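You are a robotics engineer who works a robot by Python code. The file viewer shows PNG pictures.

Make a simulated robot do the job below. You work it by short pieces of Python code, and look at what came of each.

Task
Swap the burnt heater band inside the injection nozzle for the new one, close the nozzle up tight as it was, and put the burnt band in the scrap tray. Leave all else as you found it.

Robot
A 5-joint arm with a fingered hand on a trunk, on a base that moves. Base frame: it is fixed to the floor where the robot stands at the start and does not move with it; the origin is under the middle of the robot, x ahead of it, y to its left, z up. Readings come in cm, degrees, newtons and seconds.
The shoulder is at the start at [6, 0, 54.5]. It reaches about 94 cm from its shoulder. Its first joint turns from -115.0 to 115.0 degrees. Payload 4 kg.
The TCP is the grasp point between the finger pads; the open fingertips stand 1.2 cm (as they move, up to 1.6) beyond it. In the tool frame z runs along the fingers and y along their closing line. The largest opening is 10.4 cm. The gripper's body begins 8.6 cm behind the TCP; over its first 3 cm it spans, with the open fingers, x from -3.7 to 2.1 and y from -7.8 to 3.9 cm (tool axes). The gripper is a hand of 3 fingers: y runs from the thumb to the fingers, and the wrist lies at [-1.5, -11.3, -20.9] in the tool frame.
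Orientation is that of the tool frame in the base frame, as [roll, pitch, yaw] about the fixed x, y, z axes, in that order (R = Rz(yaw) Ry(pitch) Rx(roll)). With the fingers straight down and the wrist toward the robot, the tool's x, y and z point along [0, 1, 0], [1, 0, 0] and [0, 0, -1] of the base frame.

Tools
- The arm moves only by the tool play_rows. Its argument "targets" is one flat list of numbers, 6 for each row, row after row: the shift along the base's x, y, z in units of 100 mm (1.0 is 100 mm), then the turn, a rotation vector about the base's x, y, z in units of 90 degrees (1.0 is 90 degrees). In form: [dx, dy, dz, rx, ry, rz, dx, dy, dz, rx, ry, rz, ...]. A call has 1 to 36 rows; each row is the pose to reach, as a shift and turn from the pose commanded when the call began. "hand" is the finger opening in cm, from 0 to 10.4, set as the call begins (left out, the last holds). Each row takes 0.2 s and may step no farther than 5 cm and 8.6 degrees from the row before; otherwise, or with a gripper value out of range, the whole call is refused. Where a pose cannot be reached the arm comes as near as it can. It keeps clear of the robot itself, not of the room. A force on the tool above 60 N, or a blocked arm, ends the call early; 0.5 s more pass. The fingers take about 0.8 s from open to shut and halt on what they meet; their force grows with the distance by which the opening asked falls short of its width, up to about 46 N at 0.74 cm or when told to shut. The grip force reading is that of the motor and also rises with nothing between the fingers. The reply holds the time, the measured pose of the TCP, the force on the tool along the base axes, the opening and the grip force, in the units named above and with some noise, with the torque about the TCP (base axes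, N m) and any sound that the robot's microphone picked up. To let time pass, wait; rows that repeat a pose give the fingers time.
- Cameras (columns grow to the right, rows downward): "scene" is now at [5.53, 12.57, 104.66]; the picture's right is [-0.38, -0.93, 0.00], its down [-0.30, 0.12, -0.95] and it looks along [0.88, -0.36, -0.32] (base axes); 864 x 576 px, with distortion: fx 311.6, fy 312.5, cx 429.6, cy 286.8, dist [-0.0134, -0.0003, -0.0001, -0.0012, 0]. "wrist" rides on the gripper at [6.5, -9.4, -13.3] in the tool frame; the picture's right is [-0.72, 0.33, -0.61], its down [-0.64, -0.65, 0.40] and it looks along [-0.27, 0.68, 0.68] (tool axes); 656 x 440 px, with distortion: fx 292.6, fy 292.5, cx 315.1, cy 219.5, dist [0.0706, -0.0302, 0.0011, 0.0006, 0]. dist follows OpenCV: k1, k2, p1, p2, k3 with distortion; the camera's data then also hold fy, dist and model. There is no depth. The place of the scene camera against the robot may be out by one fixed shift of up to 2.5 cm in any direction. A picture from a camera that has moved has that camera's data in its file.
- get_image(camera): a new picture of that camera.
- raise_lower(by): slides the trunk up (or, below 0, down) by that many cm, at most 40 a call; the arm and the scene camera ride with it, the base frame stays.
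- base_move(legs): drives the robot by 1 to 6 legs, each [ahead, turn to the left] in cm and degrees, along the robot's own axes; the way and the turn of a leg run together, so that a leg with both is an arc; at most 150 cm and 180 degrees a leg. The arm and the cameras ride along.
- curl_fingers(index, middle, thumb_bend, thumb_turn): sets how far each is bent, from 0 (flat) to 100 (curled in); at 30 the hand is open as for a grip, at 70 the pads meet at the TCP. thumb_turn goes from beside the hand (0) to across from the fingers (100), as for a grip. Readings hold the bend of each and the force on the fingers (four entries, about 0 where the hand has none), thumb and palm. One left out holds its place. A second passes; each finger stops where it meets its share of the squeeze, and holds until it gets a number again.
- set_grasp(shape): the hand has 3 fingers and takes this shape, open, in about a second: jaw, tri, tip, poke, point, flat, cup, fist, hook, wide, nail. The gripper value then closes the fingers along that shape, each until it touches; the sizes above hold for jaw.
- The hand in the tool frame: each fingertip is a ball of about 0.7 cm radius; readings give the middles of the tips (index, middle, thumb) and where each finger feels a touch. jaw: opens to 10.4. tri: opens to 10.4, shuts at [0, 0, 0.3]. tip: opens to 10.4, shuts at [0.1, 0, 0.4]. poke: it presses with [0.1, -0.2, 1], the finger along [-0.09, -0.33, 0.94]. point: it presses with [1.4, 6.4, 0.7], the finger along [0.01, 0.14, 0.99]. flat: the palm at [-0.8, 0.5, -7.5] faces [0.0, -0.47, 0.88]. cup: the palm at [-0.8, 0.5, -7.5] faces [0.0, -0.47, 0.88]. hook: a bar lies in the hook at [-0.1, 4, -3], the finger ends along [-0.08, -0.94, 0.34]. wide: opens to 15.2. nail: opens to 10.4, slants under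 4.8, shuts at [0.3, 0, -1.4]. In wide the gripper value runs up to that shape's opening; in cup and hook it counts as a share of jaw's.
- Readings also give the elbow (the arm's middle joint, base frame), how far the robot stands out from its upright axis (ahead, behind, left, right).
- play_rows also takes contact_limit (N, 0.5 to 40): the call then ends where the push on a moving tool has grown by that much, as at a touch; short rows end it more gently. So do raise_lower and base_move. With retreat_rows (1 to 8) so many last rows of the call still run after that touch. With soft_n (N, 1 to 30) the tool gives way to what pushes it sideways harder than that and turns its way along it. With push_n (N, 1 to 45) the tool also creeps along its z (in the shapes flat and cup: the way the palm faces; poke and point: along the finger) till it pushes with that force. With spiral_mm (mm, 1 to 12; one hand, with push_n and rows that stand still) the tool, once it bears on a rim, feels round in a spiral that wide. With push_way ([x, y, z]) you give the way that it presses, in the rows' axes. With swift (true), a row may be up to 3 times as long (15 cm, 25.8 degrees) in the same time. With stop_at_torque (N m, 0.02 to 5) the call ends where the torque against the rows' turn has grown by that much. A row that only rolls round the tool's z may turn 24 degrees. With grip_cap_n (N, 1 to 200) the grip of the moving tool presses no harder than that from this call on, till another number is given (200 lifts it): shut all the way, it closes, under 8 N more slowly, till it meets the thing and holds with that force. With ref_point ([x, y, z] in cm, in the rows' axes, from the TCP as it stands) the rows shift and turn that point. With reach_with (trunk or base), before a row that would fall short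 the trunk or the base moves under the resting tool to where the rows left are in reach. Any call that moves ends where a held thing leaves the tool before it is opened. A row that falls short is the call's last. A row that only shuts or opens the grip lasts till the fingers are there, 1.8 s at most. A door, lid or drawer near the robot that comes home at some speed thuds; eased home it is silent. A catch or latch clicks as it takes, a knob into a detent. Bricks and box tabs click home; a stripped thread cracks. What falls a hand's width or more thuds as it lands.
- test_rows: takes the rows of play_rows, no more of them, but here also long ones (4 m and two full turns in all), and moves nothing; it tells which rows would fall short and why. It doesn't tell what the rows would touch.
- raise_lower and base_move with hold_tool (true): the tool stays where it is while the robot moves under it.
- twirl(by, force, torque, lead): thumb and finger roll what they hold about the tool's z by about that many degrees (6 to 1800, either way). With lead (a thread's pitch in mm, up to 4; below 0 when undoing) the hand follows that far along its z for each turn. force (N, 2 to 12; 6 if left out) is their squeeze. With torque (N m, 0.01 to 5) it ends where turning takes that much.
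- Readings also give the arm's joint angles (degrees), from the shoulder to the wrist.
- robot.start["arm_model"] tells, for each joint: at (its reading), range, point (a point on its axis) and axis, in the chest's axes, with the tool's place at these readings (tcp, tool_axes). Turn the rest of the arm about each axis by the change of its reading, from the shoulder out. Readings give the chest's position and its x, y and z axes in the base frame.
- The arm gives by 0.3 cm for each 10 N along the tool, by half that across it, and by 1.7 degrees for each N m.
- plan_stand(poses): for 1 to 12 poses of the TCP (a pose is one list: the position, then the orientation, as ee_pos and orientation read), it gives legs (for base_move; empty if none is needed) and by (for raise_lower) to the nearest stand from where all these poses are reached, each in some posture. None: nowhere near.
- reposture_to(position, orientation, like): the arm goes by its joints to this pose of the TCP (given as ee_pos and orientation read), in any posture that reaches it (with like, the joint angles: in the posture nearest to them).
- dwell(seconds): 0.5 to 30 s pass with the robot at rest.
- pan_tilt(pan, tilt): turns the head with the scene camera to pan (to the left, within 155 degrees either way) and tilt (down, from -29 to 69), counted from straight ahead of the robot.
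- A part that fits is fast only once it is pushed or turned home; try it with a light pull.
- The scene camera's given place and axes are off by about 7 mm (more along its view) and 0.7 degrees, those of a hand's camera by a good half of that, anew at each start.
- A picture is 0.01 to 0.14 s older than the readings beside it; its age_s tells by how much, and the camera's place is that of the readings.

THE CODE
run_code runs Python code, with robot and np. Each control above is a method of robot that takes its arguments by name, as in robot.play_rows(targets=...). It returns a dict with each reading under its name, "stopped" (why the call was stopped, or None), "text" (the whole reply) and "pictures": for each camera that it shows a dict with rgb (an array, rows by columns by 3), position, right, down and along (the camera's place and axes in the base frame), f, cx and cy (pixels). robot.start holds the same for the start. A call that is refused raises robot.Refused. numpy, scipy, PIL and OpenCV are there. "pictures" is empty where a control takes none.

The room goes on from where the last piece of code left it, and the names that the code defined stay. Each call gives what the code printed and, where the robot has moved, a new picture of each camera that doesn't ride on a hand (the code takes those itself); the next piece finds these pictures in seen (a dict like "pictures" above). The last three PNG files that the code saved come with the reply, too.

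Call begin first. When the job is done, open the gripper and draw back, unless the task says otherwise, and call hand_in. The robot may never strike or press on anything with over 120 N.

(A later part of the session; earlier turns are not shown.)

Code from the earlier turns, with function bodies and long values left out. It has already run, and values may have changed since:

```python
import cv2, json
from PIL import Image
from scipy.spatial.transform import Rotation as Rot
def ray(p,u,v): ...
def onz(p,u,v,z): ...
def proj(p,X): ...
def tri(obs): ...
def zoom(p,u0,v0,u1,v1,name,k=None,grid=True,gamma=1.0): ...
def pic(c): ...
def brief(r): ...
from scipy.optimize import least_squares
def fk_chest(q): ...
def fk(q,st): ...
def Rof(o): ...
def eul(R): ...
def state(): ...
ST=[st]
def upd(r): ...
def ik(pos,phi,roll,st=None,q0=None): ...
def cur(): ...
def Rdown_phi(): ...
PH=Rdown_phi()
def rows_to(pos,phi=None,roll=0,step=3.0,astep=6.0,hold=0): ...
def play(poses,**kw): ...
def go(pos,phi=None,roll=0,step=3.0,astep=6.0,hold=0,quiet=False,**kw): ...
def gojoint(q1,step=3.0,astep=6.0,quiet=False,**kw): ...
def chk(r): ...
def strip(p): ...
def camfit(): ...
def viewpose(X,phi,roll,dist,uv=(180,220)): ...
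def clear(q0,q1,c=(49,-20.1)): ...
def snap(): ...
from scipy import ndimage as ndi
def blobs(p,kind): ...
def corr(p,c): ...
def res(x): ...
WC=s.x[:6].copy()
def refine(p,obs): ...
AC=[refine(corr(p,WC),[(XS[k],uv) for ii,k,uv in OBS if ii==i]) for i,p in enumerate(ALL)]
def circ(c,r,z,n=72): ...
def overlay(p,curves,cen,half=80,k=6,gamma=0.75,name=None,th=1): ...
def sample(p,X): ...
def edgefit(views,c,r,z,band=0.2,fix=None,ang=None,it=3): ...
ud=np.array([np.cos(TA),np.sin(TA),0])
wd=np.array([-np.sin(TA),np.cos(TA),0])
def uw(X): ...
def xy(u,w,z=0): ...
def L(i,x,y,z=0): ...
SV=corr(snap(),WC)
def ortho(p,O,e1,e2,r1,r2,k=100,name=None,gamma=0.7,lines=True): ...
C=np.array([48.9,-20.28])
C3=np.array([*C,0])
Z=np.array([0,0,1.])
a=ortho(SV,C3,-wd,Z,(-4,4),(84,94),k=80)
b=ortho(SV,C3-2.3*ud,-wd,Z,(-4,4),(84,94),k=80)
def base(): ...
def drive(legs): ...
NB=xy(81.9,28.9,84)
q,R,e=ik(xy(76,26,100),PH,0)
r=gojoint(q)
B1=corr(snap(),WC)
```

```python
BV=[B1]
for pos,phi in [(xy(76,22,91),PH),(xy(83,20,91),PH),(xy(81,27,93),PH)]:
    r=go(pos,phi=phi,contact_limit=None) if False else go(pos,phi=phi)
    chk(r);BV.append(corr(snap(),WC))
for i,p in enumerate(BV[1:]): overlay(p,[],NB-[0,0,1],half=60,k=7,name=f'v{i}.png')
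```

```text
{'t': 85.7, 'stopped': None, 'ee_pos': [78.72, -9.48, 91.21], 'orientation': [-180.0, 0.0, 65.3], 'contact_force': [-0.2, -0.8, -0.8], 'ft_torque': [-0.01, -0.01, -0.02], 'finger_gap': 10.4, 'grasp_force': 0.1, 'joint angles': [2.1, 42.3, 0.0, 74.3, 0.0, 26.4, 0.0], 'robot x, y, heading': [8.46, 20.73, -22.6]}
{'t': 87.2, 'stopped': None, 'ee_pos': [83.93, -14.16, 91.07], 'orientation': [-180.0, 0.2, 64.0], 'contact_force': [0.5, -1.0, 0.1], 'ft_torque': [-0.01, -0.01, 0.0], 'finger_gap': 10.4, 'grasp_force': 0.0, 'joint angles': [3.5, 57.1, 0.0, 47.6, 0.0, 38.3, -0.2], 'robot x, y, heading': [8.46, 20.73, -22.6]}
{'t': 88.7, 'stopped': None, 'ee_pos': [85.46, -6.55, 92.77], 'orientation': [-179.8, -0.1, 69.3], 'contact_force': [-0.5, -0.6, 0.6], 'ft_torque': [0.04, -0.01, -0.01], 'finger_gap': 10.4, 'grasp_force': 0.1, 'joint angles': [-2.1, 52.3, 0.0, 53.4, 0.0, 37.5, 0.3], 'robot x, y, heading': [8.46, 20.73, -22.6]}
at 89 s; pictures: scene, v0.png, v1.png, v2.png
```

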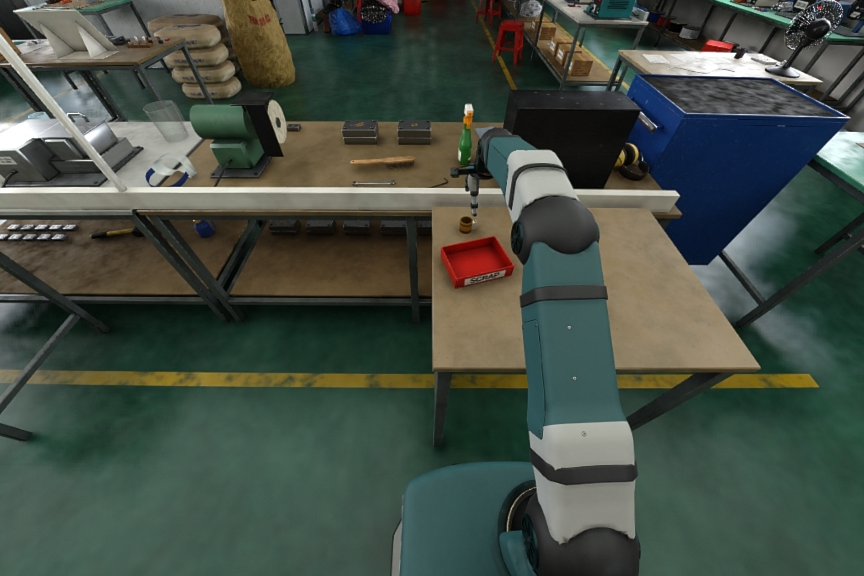

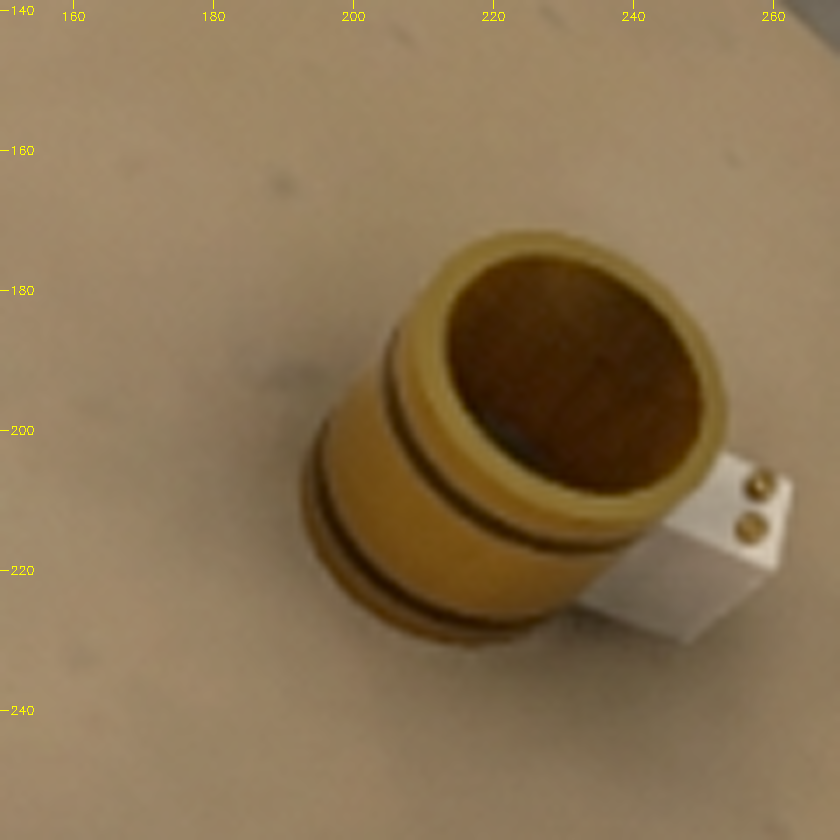

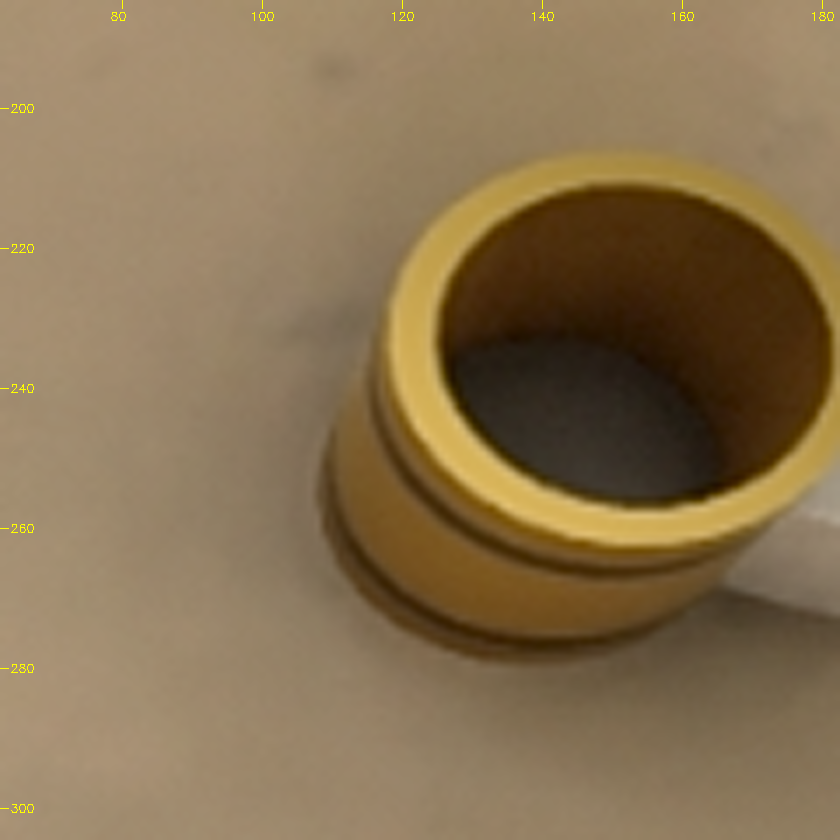

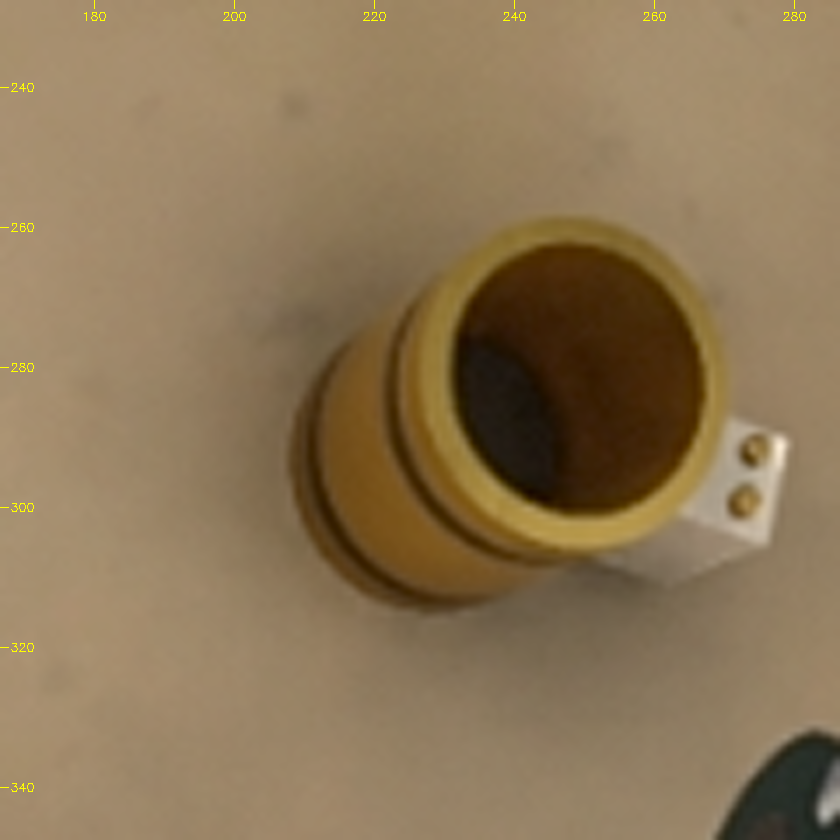

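```python
def ov_uv(p,cen,half,k,x,y):
    c=proj(p,cen)[0].astype(int);return (c[0]-half+x/k-.5,c[1]-half+y/k-.5)
cen=NB-[0,0,1]
o=lambda i,x,y:(BV[i],*ov_uv(BV[i],cen,60,7,x,y))
X,e=tri([o(1,575,373),o(2,635,346),o(3,579,378)]);print(X,e)
xin=edgefit(BV,X[:2],1.5,X[2],band=0.2);print(xin)
xo=edgefit(BV[1:],X[:2],1.85,xin[0][3],band=0.15,fix=np.array([0,0,0,1],bool));print(xo)
s1,e1=tri([o(1,760,485),o(3,755,450)]);s2,e2=tri([o(1,750,527),o(3,743,501)]);print(s1,s2,e1,e2)
nb=xin[0]
for i in (1,3):
    m=onz(*o(i,*[(755,506),(749,475.5)][i==3]),nb[3]-0.9);print(np.degrees(np.arctan2(m[1]-nb[1],m[0]-nb[0])),np.hypot(*(m[:2]-nb[:2])))
print(tri([o(1,687,642),o(3,668,588)]),tri([o(1,776,568),o(3,769,544)]))
overlay(BV[1],[circ(nb,nb[2],nb[3]),circ(nb,xo[0][2],nb[3]),circ(nb,xo[0][2],80.3)],cen,half=60,k=7,name='v0.png')
```

```text
[87.36561932 -6.68867523 84.134195  ] [0.004636870767798687, 0.038912334712214176, 0.04152308464223958]
(array([87.39381316, -6.7184956 ,  1.62797386, 84.11334203]), np.float64(0.023162151735428904), 288)
(array([87.39995262, -6.73391702,  1.96005121, 84.11334203]), np.float64(0.029716296802238196), 207)
[87.40355068 -9.6746273  83.14444691] [86.73203239 -9.60048171 83.1332405 ] [0.016979656103769163, 0.01697965610376573] [0.016795895415675728, 0.016795895415680603]
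-97.24763575762218 2.9255061103946542
-97.20798636465695 2.8824061666684093
(array([86.19030523, -9.96820003, 80.69644494]), [0.028310863652785012, 0.028310863652785647]) (array([ 86.29662574, -10.06049309,  83.08386275]), [0.005015759665456179, 0.005015759665457006])
at 89 s; pictures: v0.png
```

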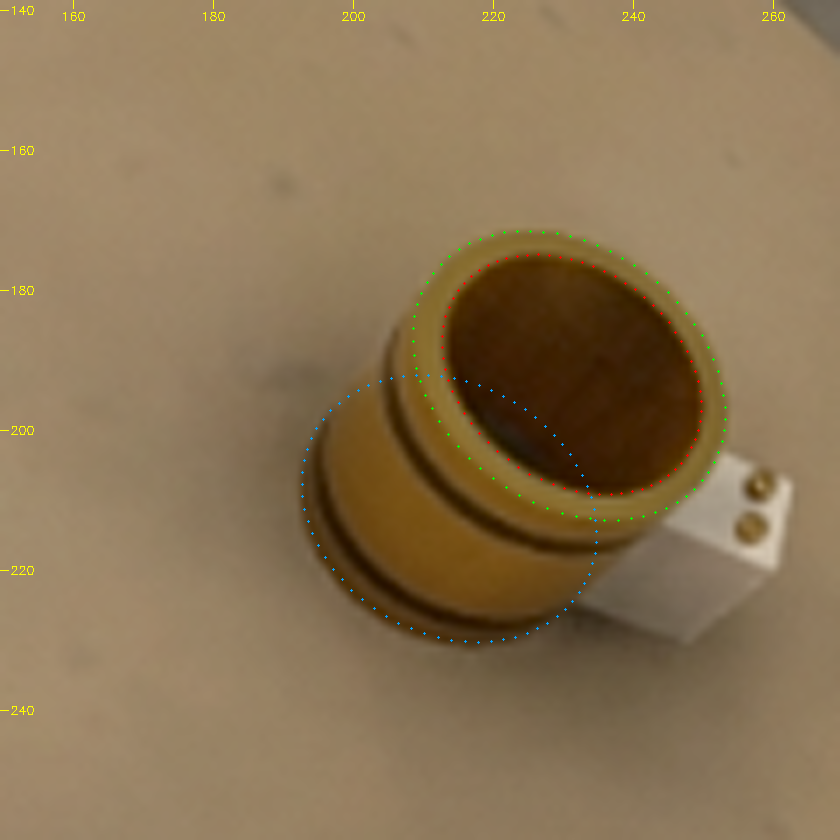

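```python
r=go(xy(81,27,97))
def hand(h,n=5,**kw):
    r=upd(robot.play_rows(targets=[0]*6*n,hand=h,**kw));return r
ims=[]
for sh in ['tri','tip','jaw']:
    r=upd(robot.set_grasp(shape=sh))
    for h in [6.5,5.4,3.8]:
        r=hand(h);print(sh,h,r['finger_gap'],r['fingertips'],r['bend'])
    ims.append(pic('wrist')['rgb'])
Image.fromarray(np.hstack([i[100:400,200:600] for i in ims])).save('m.png')
r=hand(6.8)
```

```text
{'t': 89.9, 'stopped': None, 'ee_pos': [84.98, -6.84, 97.05], 'orientation': [179.8, -0.1, 69.1], 'contact_force': [-0.5, -0.4, -0.2], 'ft_torque': [0.0, 0.01, 0.05], 'finger_gap': 10.4, 'grasp_force': 0.1, 'joint angles': [-1.7, 49.8, 0.0, 51.3, 0.0, 41.7, 0.0], 'robot x, y, heading': [8.46, 20.73, -22.6]}
tri 6.5 6.5 [[0.89, 3.85, 0.43], [-0.92, 3.9, 0.38], [0.01, -3.98, 0.26]] [45.0, 45.0, 45.0, 99.0]
tri 5.4 5.31 [[0.97, 3.38, 0.41], [-0.95, 3.43, 0.41], [0.07, -3.48, 0.28]] [49.0, 49.0, 50.0, 100.0]
tri 3.8 3.64 [[0.9, 2.59, 0.3], [-0.89, 2.57, 0.38], [-0.02, -2.68, 0.36]] [55.0, 56.0, 56.0, 100.0]
tip 6.5 6.59 [[-0.07, 3.94, 0.41], [-0.89, -0.35, -4.69], [0.09, -3.95, 0.28]] [44.0, 93.0, 44.0, 100.0]
tip 5.4 5.34 [[-0.03, 3.37, 0.34], [-0.89, -0.35, -4.69], [-0.03, -3.52, 0.31]] [49.0, 93.0, 49.0, 100.0]
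tip 3.8 3.84 [[-0.01, 2.62, 0.44], [-0.89, -0.35, -4.69], [-0.03, -2.67, 0.32]] [55.0, 93.0, 55.0, 100.0]
jaw 6.5 6.53 [[0.59, 3.86, 0.41], [-1.12, 3.97, 0.35], [0.03, -4.07, 0.3]] [45.0, 45.0, 45.0, 99.0]
jaw 5.4 5.34 [[0.58, 3.44, 0.4], [-1.07, 3.41, 0.4], [-0.03, -3.49, 0.33]] [49.0, 49.0, 50.0, 100.0]
jaw 3.8 3.5 [[0.59, 2.63, 0.46], [-1.07, 2.58, 0.44], [-0.11, -2.61, 0.31]] [55.0, 56.0, 56.0, 100.0]
at 110 s; pictures: scene, m.png
```

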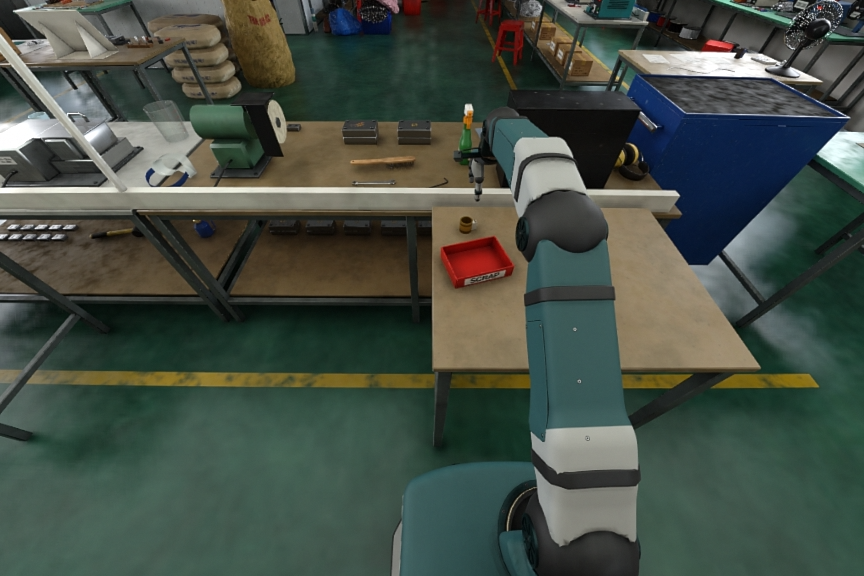

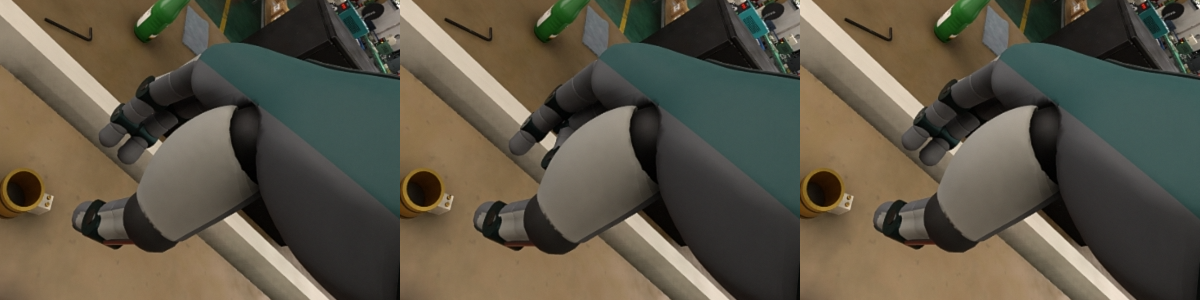

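```python
def meas(n=3):
    rs=[robot.dwell(seconds=0.5) for _ in range(n)];r=dict(rs[-1])
    for k in ['ee_pos','joint angles','chest position','ft_torque','mean force','fingertips','finger forces','finger_gap']: r[k]=np.mean([x[k] for x in rs],0)
    r['orientation']=Rot.from_euler('xyz',[x['orientation'] for x in rs],degrees=True).mean().as_euler('xyz',degrees=True)
    ST[0]=r;return r
def snap(n=3):
    ps=[];rs=[]
    for i in range(n):
        rs.append(robot.dwell(seconds=0.5));ps.append(pic('wrist'))
    p=dict(ps[-1])
    for k in ['position','right','down','along']: p[k]=np.mean([x[k] for x in ps],0)
    p['rgb']=np.mean([x['rgb'] for x in ps],0).round().astype(np.uint8)
    r=dict(rs[-1])
    for k in ['ee_pos','joint angles','chest position','ft_torque','mean force','fingertips','finger forces','finger_gap']: r[k]=np.mean([x[k] for x in rs],0)
    r['orientation']=Rot.from_euler('xyz',[x['orientation'] for x in rs],degrees=True).mean().as_euler('xyz',degrees=True)
    ST[0]=r;p['st']=r
    return corr(p,WC)
def show(r=None):
    r=r or ST[0];f=lambda k,n=2:np.round(r[k],n).tolist() if k in r else None
    print('pos',f('ee_pos'),'ori',f('orientation',1),'F',f('mean force') or f('contact_force'),'T',f('ft_torque',3),'gap',f('finger_gap'),'gf',r['grasp_force'],'ff',f('finger forces',1),'stop',r['stopped'])
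def goto(pos,n=2,**kw):
    r=go(pos,quiet=True,**kw);chk(r)
    if r['stopped']: show(r);return r
    kw.pop('hand',None)
    for i in range(n):
        m=meas(3)
        Rt=ik(np.array(pos,float),kw.get('phi') or PH,kw.get('roll',0))[1]
        if np.linalg.norm(m['ee_pos']-pos)<0.05 and np.degrees(Rot.from_matrix(Rt@Rof(m['orientation']).T).magnitude())<0.2: break
        r=go(pos,quiet=True,**kw);chk(r)
        if r['stopped']: break
    else: meas(3)
    show();return ST[0]
upd(robot.set_grasp(shape='tri'));hand(6.8)
goto([nb[0],nb[1],88])
p=snap();overlay(p,[circ(nb,nb[2],nb[3])],[*nb[:2],85],half=100,k=4,name='v0.png')
print(edgefit([p],nb[:2],1.62,84.11,fix=np.array([0,0,1,1],bool)))
goto([nb[0],nb[1],83.3],contact_limit=5,step=1.5)
p=snap();overlay(p,[circ(nb,nb[2],nb[3])],[*nb[:2],84],half=100,k=4,name='v1.png')
```

```text
pos [87.24, -6.76, 87.99] ori [-179.8, 0.1, 69.8] F [0.06, 0.05, -0.06] T [0.003, -0.017, 0.0] gap 6.99 gf 0.0 ff [0.0, 0.1, 0.0, 0.0, 0.1, 0.1] stop None
(array([87.50503282, -6.65609605,  1.62      , 84.11      ]), np.float64(0.0017735727632577358), 72)
pos [87.41, -6.78, 83.37] ori [179.7, 0.1, 69.9] F [0.02, 0.16, -0.04] T [0.003, -0.01, -0.007] gap 6.99 gf 0.1 ff [0.0, 0.0, 0.0, 0.0, 0.0, 0.0] stop None
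at 131 s; pictures: scene, v0.png, v1.png
```

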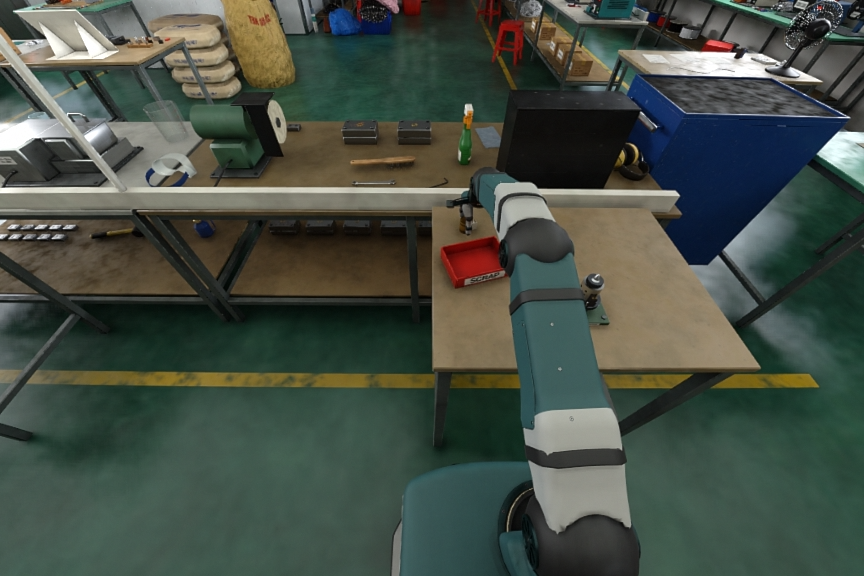

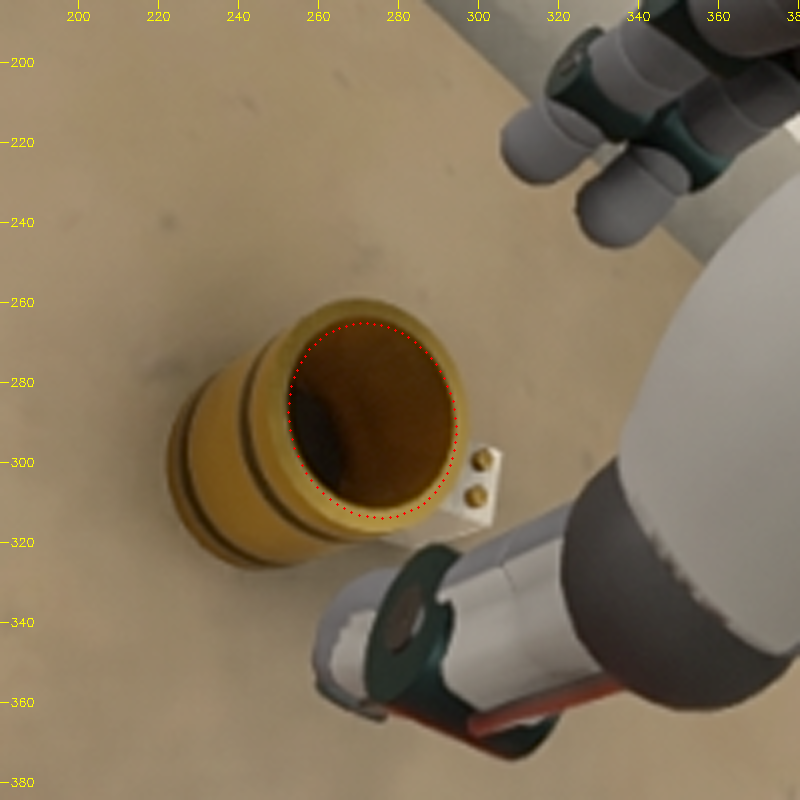

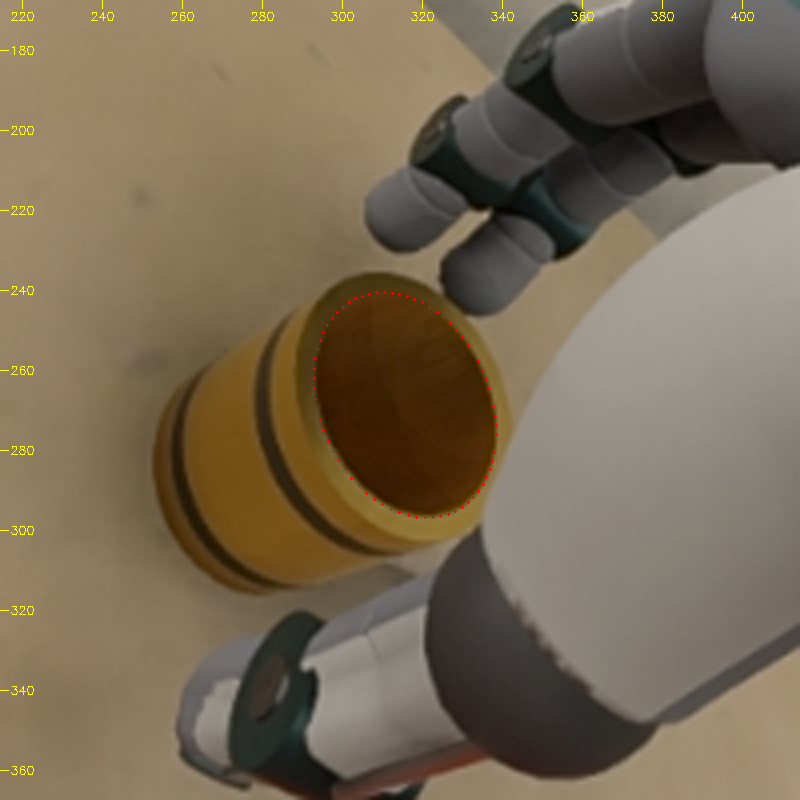

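```python
def tool(st=None):
    st=st or ST[0];return np.array(st['ee_pos']),Rof(st['orientation'])
def t2w(X,st=None):
    p,R=tool(st);return p+np.array(X)@R.T
def w2t(X,st=None):
    p,R=tool(st);return (np.array(X)-p)@R
def ballring(p,c,r=0.7):
    d=c-p['position'];d/=np.linalg.norm(d);a=np.cross(d,[0,0,1]);a/=np.linalg.norm(a);b=np.cross(d,a);t=np.linspace(0,2*np.pi,30)[:,None]
    return c+r*(np.cos(t)*a+np.sin(t)*b)
overlay(p,[ballring(p,t2w(t,p['st'])) for t in p['st']['fingertips']],[*nb[:2],84],half=100,k=4,name='v0.png')
r=hand(0,n=8,grip_cap_n=10);chk(r);meas();show();print(ST[0]['fingertips'])
p0=np.array(ST[0]['ee_pos'])
r=go(p0+[0,0,3],step=1,quiet=True);chk(r)
p=snap();show();print(ST[0]['fingertips'])
c=t2w([0,0,-0.75]);x=edgefit([p],c[:2],1.62,c[2],fix=np.array([0,0,1,1],bool),ang=np.arange(0,360,5));print(x,w2t([*x[0][:2],x[0][3]]))
overlay(p,[circ(x[0],1.62,x[0][3]),circ(x[0],1.96,x[0][3]-3.8)],c,half=100,k=4,name='v1.png')
```

```text
>> touch: [[0.67, 1.61, 0.44], [-0.73, 1.46, 0.41], [-0.05, -2.22, 0.3]]
pos [87.32, -6.76, 83.33] ori [179.7, 0.1, 69.9] F [0.03, -0.11, 0.19] T [-0.017, -0.003, 0.0] gap 2.94 gf 10.3 ff [5.5, 5.0, 0.0, 0.0, 10.6, 0.0] stop None
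[[ 0.87  1.97  0.43]
 [-0.92  2.03  0.41]
 [-0.01 -2.72  0.27]]
>> touch: [[0.64, 1.53, 0.4], [-0.67, 1.63, 0.41], [0.0, -2.24, 0.29]]
pos [87.4, -6.76, 86.18] ori [-179.7, 0.1, 69.9] F [-0.15, -0.07, -0.94] T [0.003, 0.007, -0.01] gap 2.92 gf 10.1 ff [6.0, 5.9, 0.1, 0.1, 10.3, 0.0] stop None
[[ 0.85  1.88  0.31]
 [-0.92  2.03  0.41]
 [-0.01 -2.72  0.27]]
(array([87.42290416, -6.91802554,  1.62      , 86.93332191]), np.float64(0.05082584339262197), 34) [-0.14298393  0.06875926 -0.75011047]
at 139 s; pictures: scene, v0.png, v1.png
```

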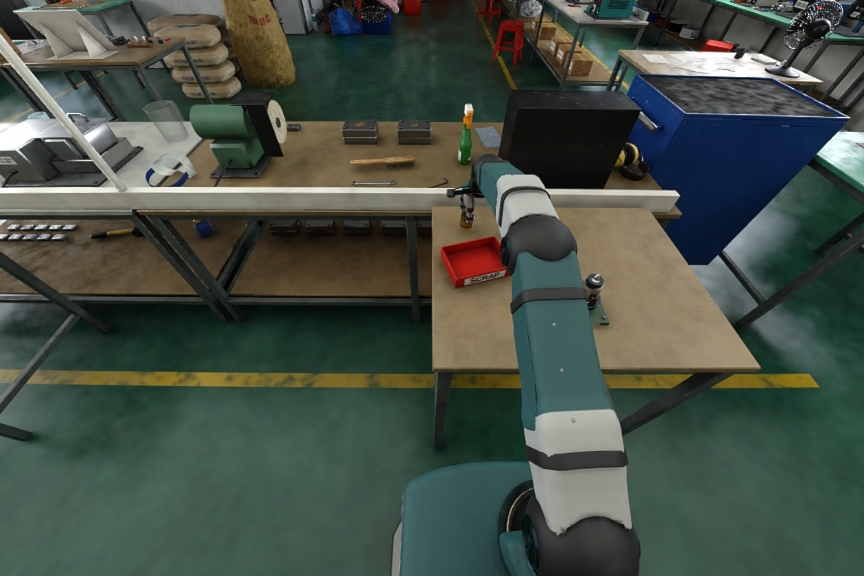

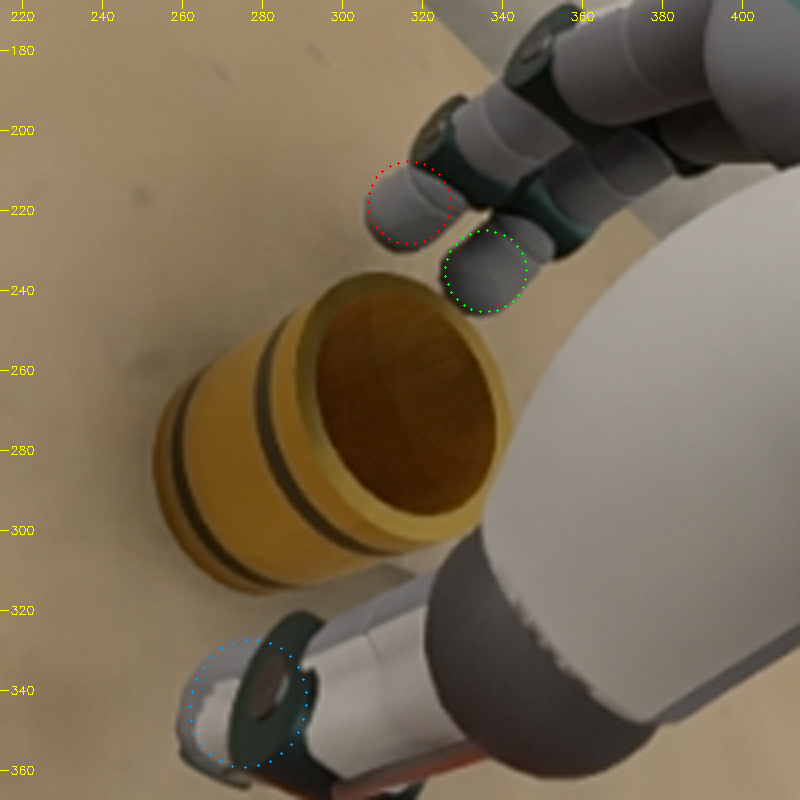

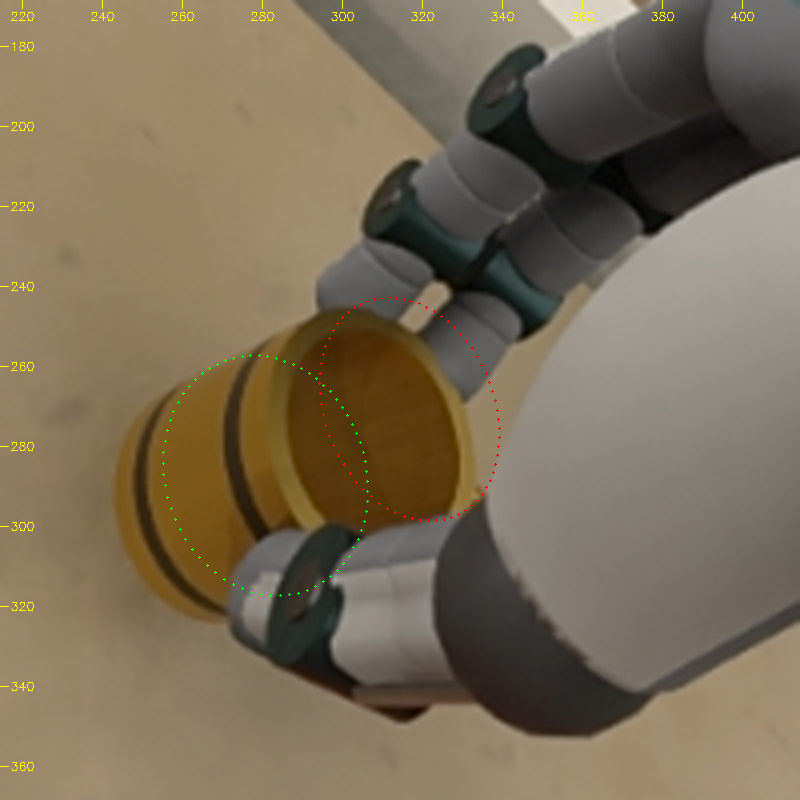

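```python
def tcirc(c,r,ax=(0,0,1),n=72,ang=None):
    ax=np.array(ax,float);ax/=np.linalg.norm(ax);e1=np.cross([0,1,0],ax);e1/=np.linalg.norm(e1);e2=np.cross(ax,e1)
    a=np.radians(np.arange(0,360,360/n) if ang is None else np.array(ang))[:,None];return np.array(c)+r*(np.cos(a)*e1+np.sin(a)*e2)
G1=p
G2=snap();show()
d=np.abs(G1['rgb'].astype(int)-G2['rgb'].astype(int)).sum(2)
a=overlay(G1,[],t2w([0,0,0.5],G1['st']),half=60,k=5);b=overlay(G2,[],t2w([0,0,0.5],G1['st']),half=60,k=5)
Image.fromarray(np.hstack([a,b])).save('m.png')
zoom(G2,235,230,345,335,'z0.png',gamma=0.75)
```

```text
pos [87.41, -6.76, 86.18] ori [-179.7, 0.1, 69.9] F [-0.02, 0.2, -1.0] T [0.037, -0.01, -0.03] gap 2.92 gf 10.2 ff [6.1, 5.9, 0.1, 0.0, 10.3, 0.0] stop None
at 140 s; pictures: scene, m.png, z0.png
```

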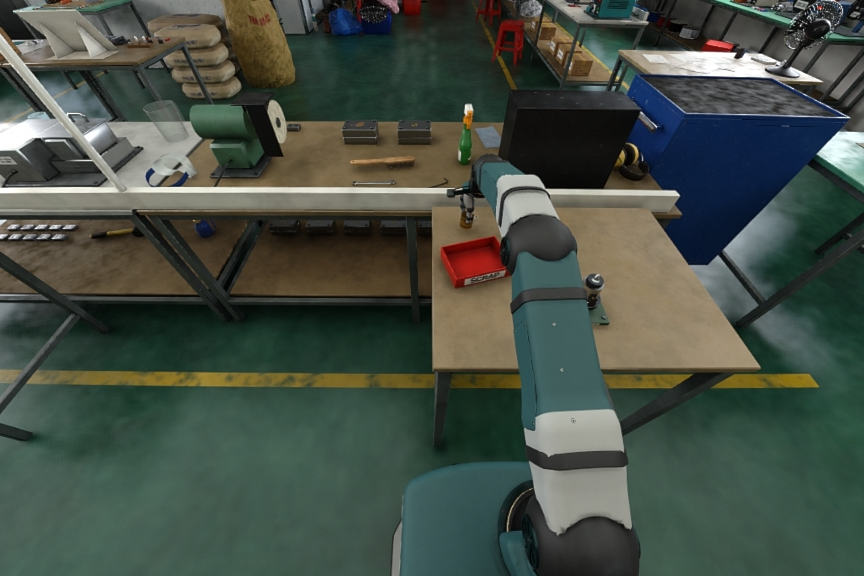

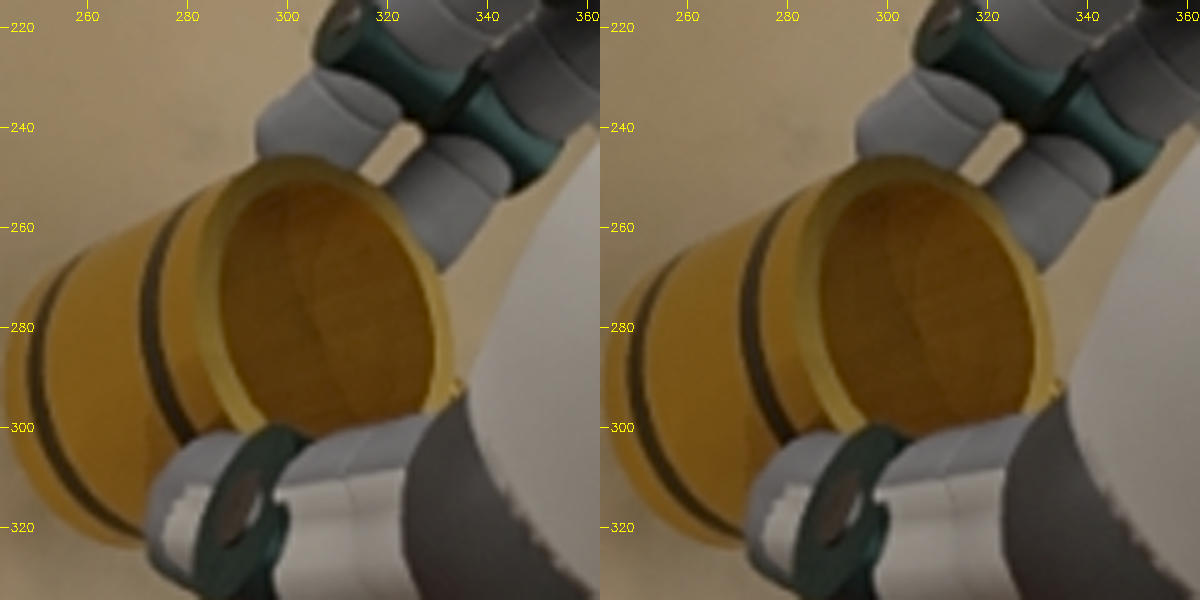

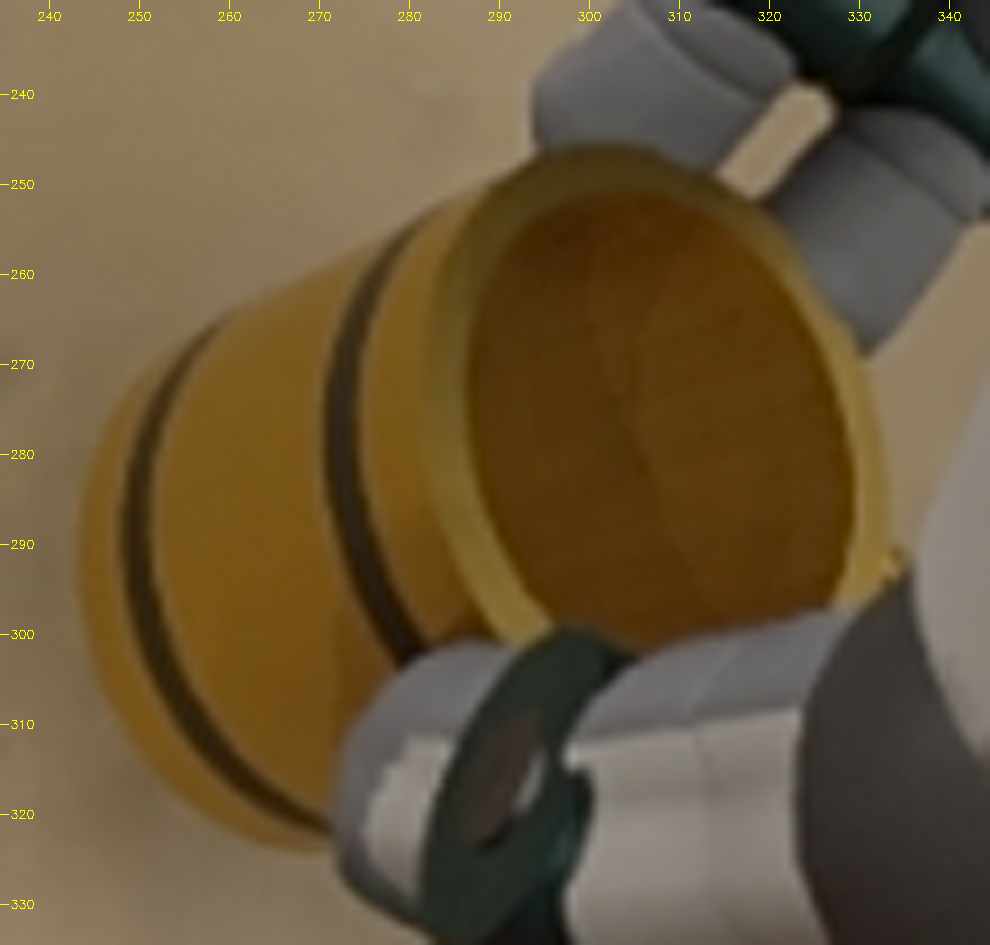

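```python
def axis_of(x): 
    a=np.array([np.tan(np.radians(x[3])),np.tan(np.radians(x[4])),1.]);return a/np.linalg.norm(a)
def ring3(x,r,d,a):
    ax=axis_of(x);e1=np.cross([0,1,0],ax);e1/=np.linalg.norm(e1);e2=np.cross(ax,e1)
    N=np.cos(a)[:,None]*e1+np.sin(a)[:,None]*e2
    return x[:3]-d*ax+r*N,N
def fitpose(p,circs,x0,mask=None,srch=(8,5,3,2),prior=(5,5,5,30,30),thr=2.5):
    x=np.array(x0,float);x0=x.copy();img=cv2.GaussianBlur(p['rgb'].astype(np.float32),(0,0),0.5)
    for S in srch:
        data=[]
        for r,d,kind,vis in circs:
            a=np.radians(np.arange(0,360,4.));P,N=ring3(x,r,d,a);uv=proj(p,P);uv2=proj(p,ring3(x,r,d,a+0.01)[0])
            tg=uv2-uv;tg/=np.linalg.norm(tg,axis=1)[:,None];n=np.stack([tg[:,1],-tg[:,0]],1)
            V_=p['position']-P;V_/=np.linalg.norm(V_,axis=1)[:,None];fac=(N*V_).sum(1)
            ok=np.ones(len(a),bool) if vis=='all' else fac>0.08 if vis=='near' else fac<-0.02
            t=np.arange(-S,S+.01,.25);Q=(uv[:,None]+t[None,:,None]*n[:,None]).astype(np.float32)
            I=cv2.remap(img,Q[...,0],Q[...,1],cv2.INTER_CUBIC)
            if kind=='edge': g=np.linalg.norm(np.gradient(I,axis=1),axis=2)*4
            else:
                L=ndi.gaussian_filter1d(I.sum(2),3,axis=1);g=(L.max(1,keepdims=True)-L)/10
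            j=(g*np.exp(-0.5*(t/(1.3*S))**2)).argmax(1);i=np.arange(len(a));q=Q[i,j]
            ok&=(j>0)&(j<len(t)-1)&(g[i,j]>thr)
            if mask is not None: ok&=~mask[np.clip(q[:,1].round().astype(int),0,439),np.clip(q[:,0].round().astype(int),0,655)]
            data.append((r,d,a[ok],q[ok],n[ok]))
        def f(y): return np.concatenate([((proj(p,ring3(y,r,d,a)[0])-q)*n).sum(1) for r,d,a,q,n in data if len(a)]+[(y-x0)/np.array(prior)])
        s=least_squares(f,x,loss='cauchy',f_scale=0.5);x=s.x
    return x,np.median(abs(s.fun[:-5])),len(s.fun)-5,data
def drawpose(p,circs,x,name=None,half=60,k=7,extra=[]):
    return overlay(p,[ring3(x,r,d,np.radians(np.arange(0,360,5.)))[0] for r,d,_,_ in circs]+extra,x[:3]-[0,0,1.5],half=half,k=k,name=name)
x0=np.array([87.39,-6.72,84.11,0,0])
for d1 in (0.6,0.7,0.8):
  for d2 in (3.0,3.1,3.2):
    BC=[(1.62,0,'edge','all'),(1.98,d1,'ridge','near'),(1.98,d2,'ridge','near'),(1.96,3.8,'edge','near')]
    out=[fitpose(q,BC,x0,srch=(3,2,2)) for q in BV[1:]]
    print(d1,d2,[round(o[1],2) for o in out],[o[0][2:].round(2).tolist() for o in out])
```

```text
0.6 3.0 [np.float64(0.24), np.float64(0.24), np.float64(0.24)] [[84.43, 0.6, -0.22], [84.25, 0.47, -0.25], [84.42, 0.34, -0.56]]
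0.6 3.1 [np.float64(0.25), np.float64(0.22), np.float64(0.21)] [[84.37, 0.43, -0.07], [84.22, 0.35, -0.19], [84.4, 0.17, -0.47]]
0.6 3.2 [np.float64(0.26), np.float64(0.24), np.float64(0.25)] [[84.27, 0.01, 0.11], [84.21, 0.03, -0.19], [84.34, 0.07, -0.19]]
0.7 3.0 [np.float64(0.24), np.float64(0.21), np.float64(0.22)] [[84.39, 0.87, -0.41], [84.23, 0.74, -0.29], [84.39, 0.55, -0.74]]
0.7 3.1 [np.float64(0.2), np.float64(0.06), np.float64(0.23)] [[84.33, 0.74, -0.2], [84.21, 0.48, -0.25], [84.34, 0.36, -0.6]]
0.7 3.2 [np.float64(0.24), np.float64(0.22), np.float64(0.24)] [[84.25, 0.11, -0.07], [84.18, 0.15, -0.29], [84.3, 0.2, -0.33]]
0.8 3.0 [np.float64(0.2), np.float64(0.23), np.float64(0.21)] [[84.36, 1.3, -0.68], [84.15, 1.02, -0.28], [84.31, 0.84, -1.03]]
0.8 3.1 [np.float64(0.24), np.float64(0.23), np.float64(0.02)] [[84.26, 1.2, -0.48], [84.14, 0.8, -0.28], [84.29, 0.62, -0.85]]
0.8 3.2 [np.float64(0.24), np.float64(0.22), np.float64(0.23)] [[84.19, 0.54, -0.16], [84.13, 0.43, -0.35], [84.24, 0.43, -0.55]]
at 140 s; pictures: none, as the robot has not moved
```

```python
BC=[(1.62,0,'edge','all'),(1.98,0.7,'ridge','near'),(1.98,3.2,'ridge','near'),(1.96,3.82,'edge','near')]
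def polymask(pts):
    m=np.zeros((440,656),np.uint8);cv2.fillPoly(m,[np.array(pts,np.int32)],1);return m.astype(bool)
TM=polymask([(268,325),(272,306),(284,298),(298,296),(333,292),(335,250),(400,200),(400,400),(268,400)])
c=t2w([0,-0.3,-0.4],G2['st'])
x,e,n,_=fitpose(G2,BC,[*c,0,0],mask=TM);print(x.round(2),e,n,w2t(x[:3],G2['st']).round(2),(axis_of(x)@tool(G2['st'])[1]).round(3))
drawpose(G2,BC,x,'z0.png')
```

```text
[87.2  -6.39 86.67  1.32  3.5 ] 0.4522252227797294 130 [ 0.28 -0.33 -0.49] [ 0.063 -0.005 -0.998]
at 140 s; pictures: z0.png
```

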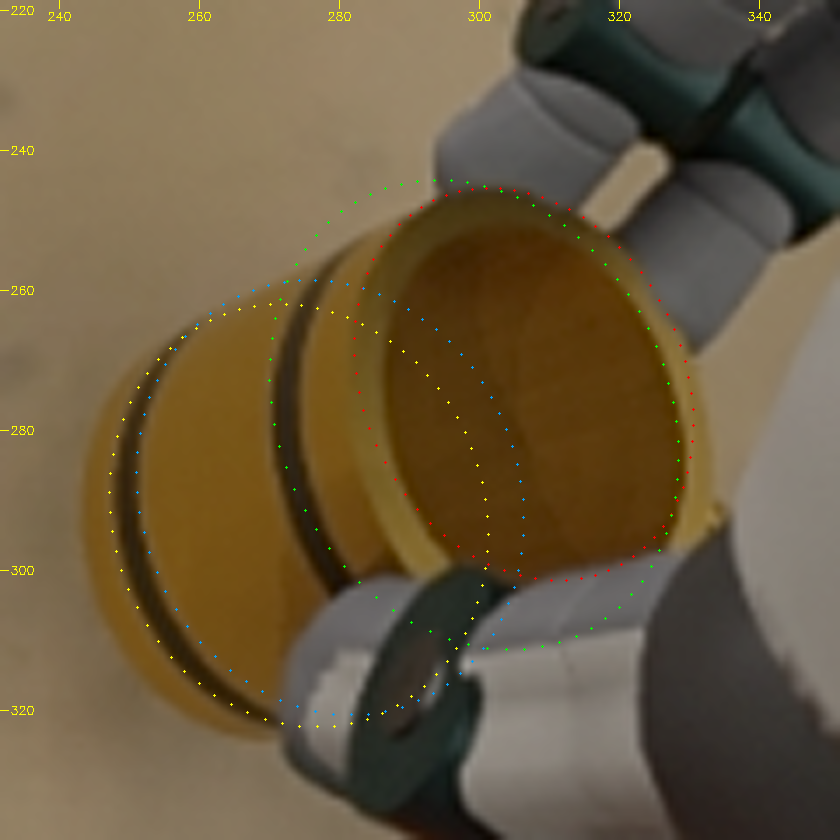

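```python
def manfit(p,sets,x0,prior=(5,5,5,30,30)):
    a=np.radians(np.arange(0,360,1.));x0=np.array(x0,float)
    def f(y):
        out=[]
        for (r,d),pts in sets:
            uv=proj(p,ring3(y,r,d,a)[0]);pts=np.array(pts)
            j=np.linalg.norm(pts[:,None]-uv[None],axis=2).argmin(1)
            tg=uv[(j+1)%360]-uv[j-1];tg/=np.linalg.norm(tg,axis=1)[:,None]
            out.append((pts-uv[j])[:,0]*tg[:,1]-(pts-uv[j])[:,1]*tg[:,0])
        return np.concatenate(out+[(y-x0)/np.array(prior)])
    s=least_squares(f,x0);return s.x,np.sqrt((s.fun[:-5]**2).mean())
zz=lambda L,u0,v0,k:[(u0+x/k-.5,v0+y/k-.5) for x,y in L]
sets=[((1.62,0),zz([(467,390),(480,300),(520,230),(600,195),(680,200),(760,255),(825,360),(855,480),(840,590),(490,520),(540,610)],235,230,9)),
((1.98,.7),zz([(340,420),(355,320),(400,240),(360,550),(405,650)],235,230,9)),
((1.98,3.2),zz([(137,520),(150,420),(205,335),(165,660),(230,760),(310,820)],235,230,9)),
((1.96,3.82),zz([(78,560),(100,440),(115,710),(200,815),(290,852)],235,230,9))]
x,e=manfit(G2,sets,[*c,0,0]);print(x,e)
x,e,n,_=fitpose(G2,BC,x,mask=TM,srch=(2,1.5));print(x.round(2),e,n,w2t(x[:3],G2['st']).round(2),(axis_of(x)@tool(G2['st'])[1]).round(3))
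drawpose(G2,BC,x,'z0.png')
```

```text
[ 8.69966246e+01 -6.66125166e+00  8.64508228e+01 -7.43061643e-02
 -3.80369585e+00] 0.5775844979046242
[87.03 -6.7  86.39  0.84 -3.4 ] 0.255159390166864 138 [-0.08 -0.37 -0.21] [-0.052  0.029 -0.998]
at 140 s; pictures: z0.png
```

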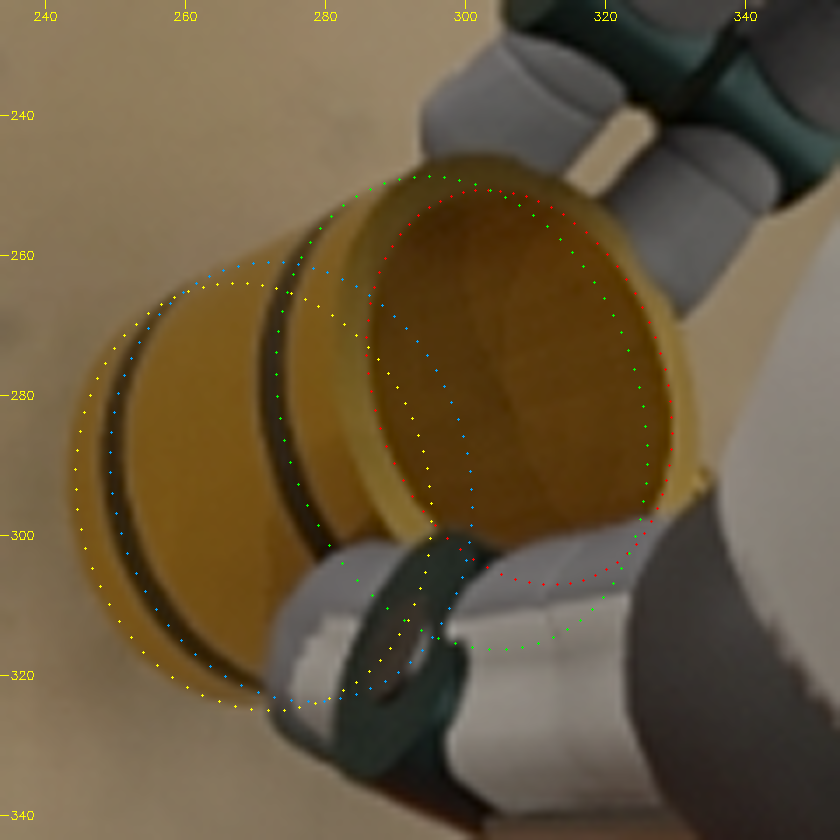

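```python
r=go([87.41,-6.76,83.5],step=0.5,contact_limit=3,quiet=True);chk(r);meas();show()
r=hand(6.5,grip_cap_n=200);chk(r)
p=snap();show()
x,e,n,_=fitpose(p,BC,[87.1,-6.6,84.11,0,0],srch=(4,3,2));print(x.round(2),e,n)
x=edgefit([p],x[:2],1.62,84.11,fix=np.array([0,0,1,1],bool))[0];print(x)
nb2=x.copy()
drawpose(p,BC,np.r_[x[0],x[1],84.11,0,0],'z0.png')
```

```text
>> touch: [[0.77, 1.54, 0.32], [-0.59, 1.49, 0.37], [0.09, -2.19, 0.3]]
>> stopped in row 6: the force on the tool changed by as much as was asked; the commanded pose now lies on the row's line, as far along as the tool got
pos [87.43, -6.7, 83.84] ori [-179.7, 0.1, 69.9] F [0.1, 0.2, 0.38] T [-0.013, -0.01, 0.007] gap 2.96 gf 10.7 ff [6.3, 6.7, 0.0, 0.0, 10.9, 0.1] stop None
pos [87.42, -6.69, 83.84] ori [-179.7, 0.1, 69.9] F [0.05, -0.2, -0.09] T [0.0, -0.01, -0.017] gap 6.66 gf 0.0 ff [0.0, 0.0, 0.1, 0.0, 0.0, 0.1] stop None
[ 8.703e+01 -6.530e+00  8.410e+01 -3.200e-01 -7.000e-02] 0.2553716441592857 194
[87.03017517 -6.53205654  1.62       84.11      ]
at 147 s; pictures: scene, z0.png
```

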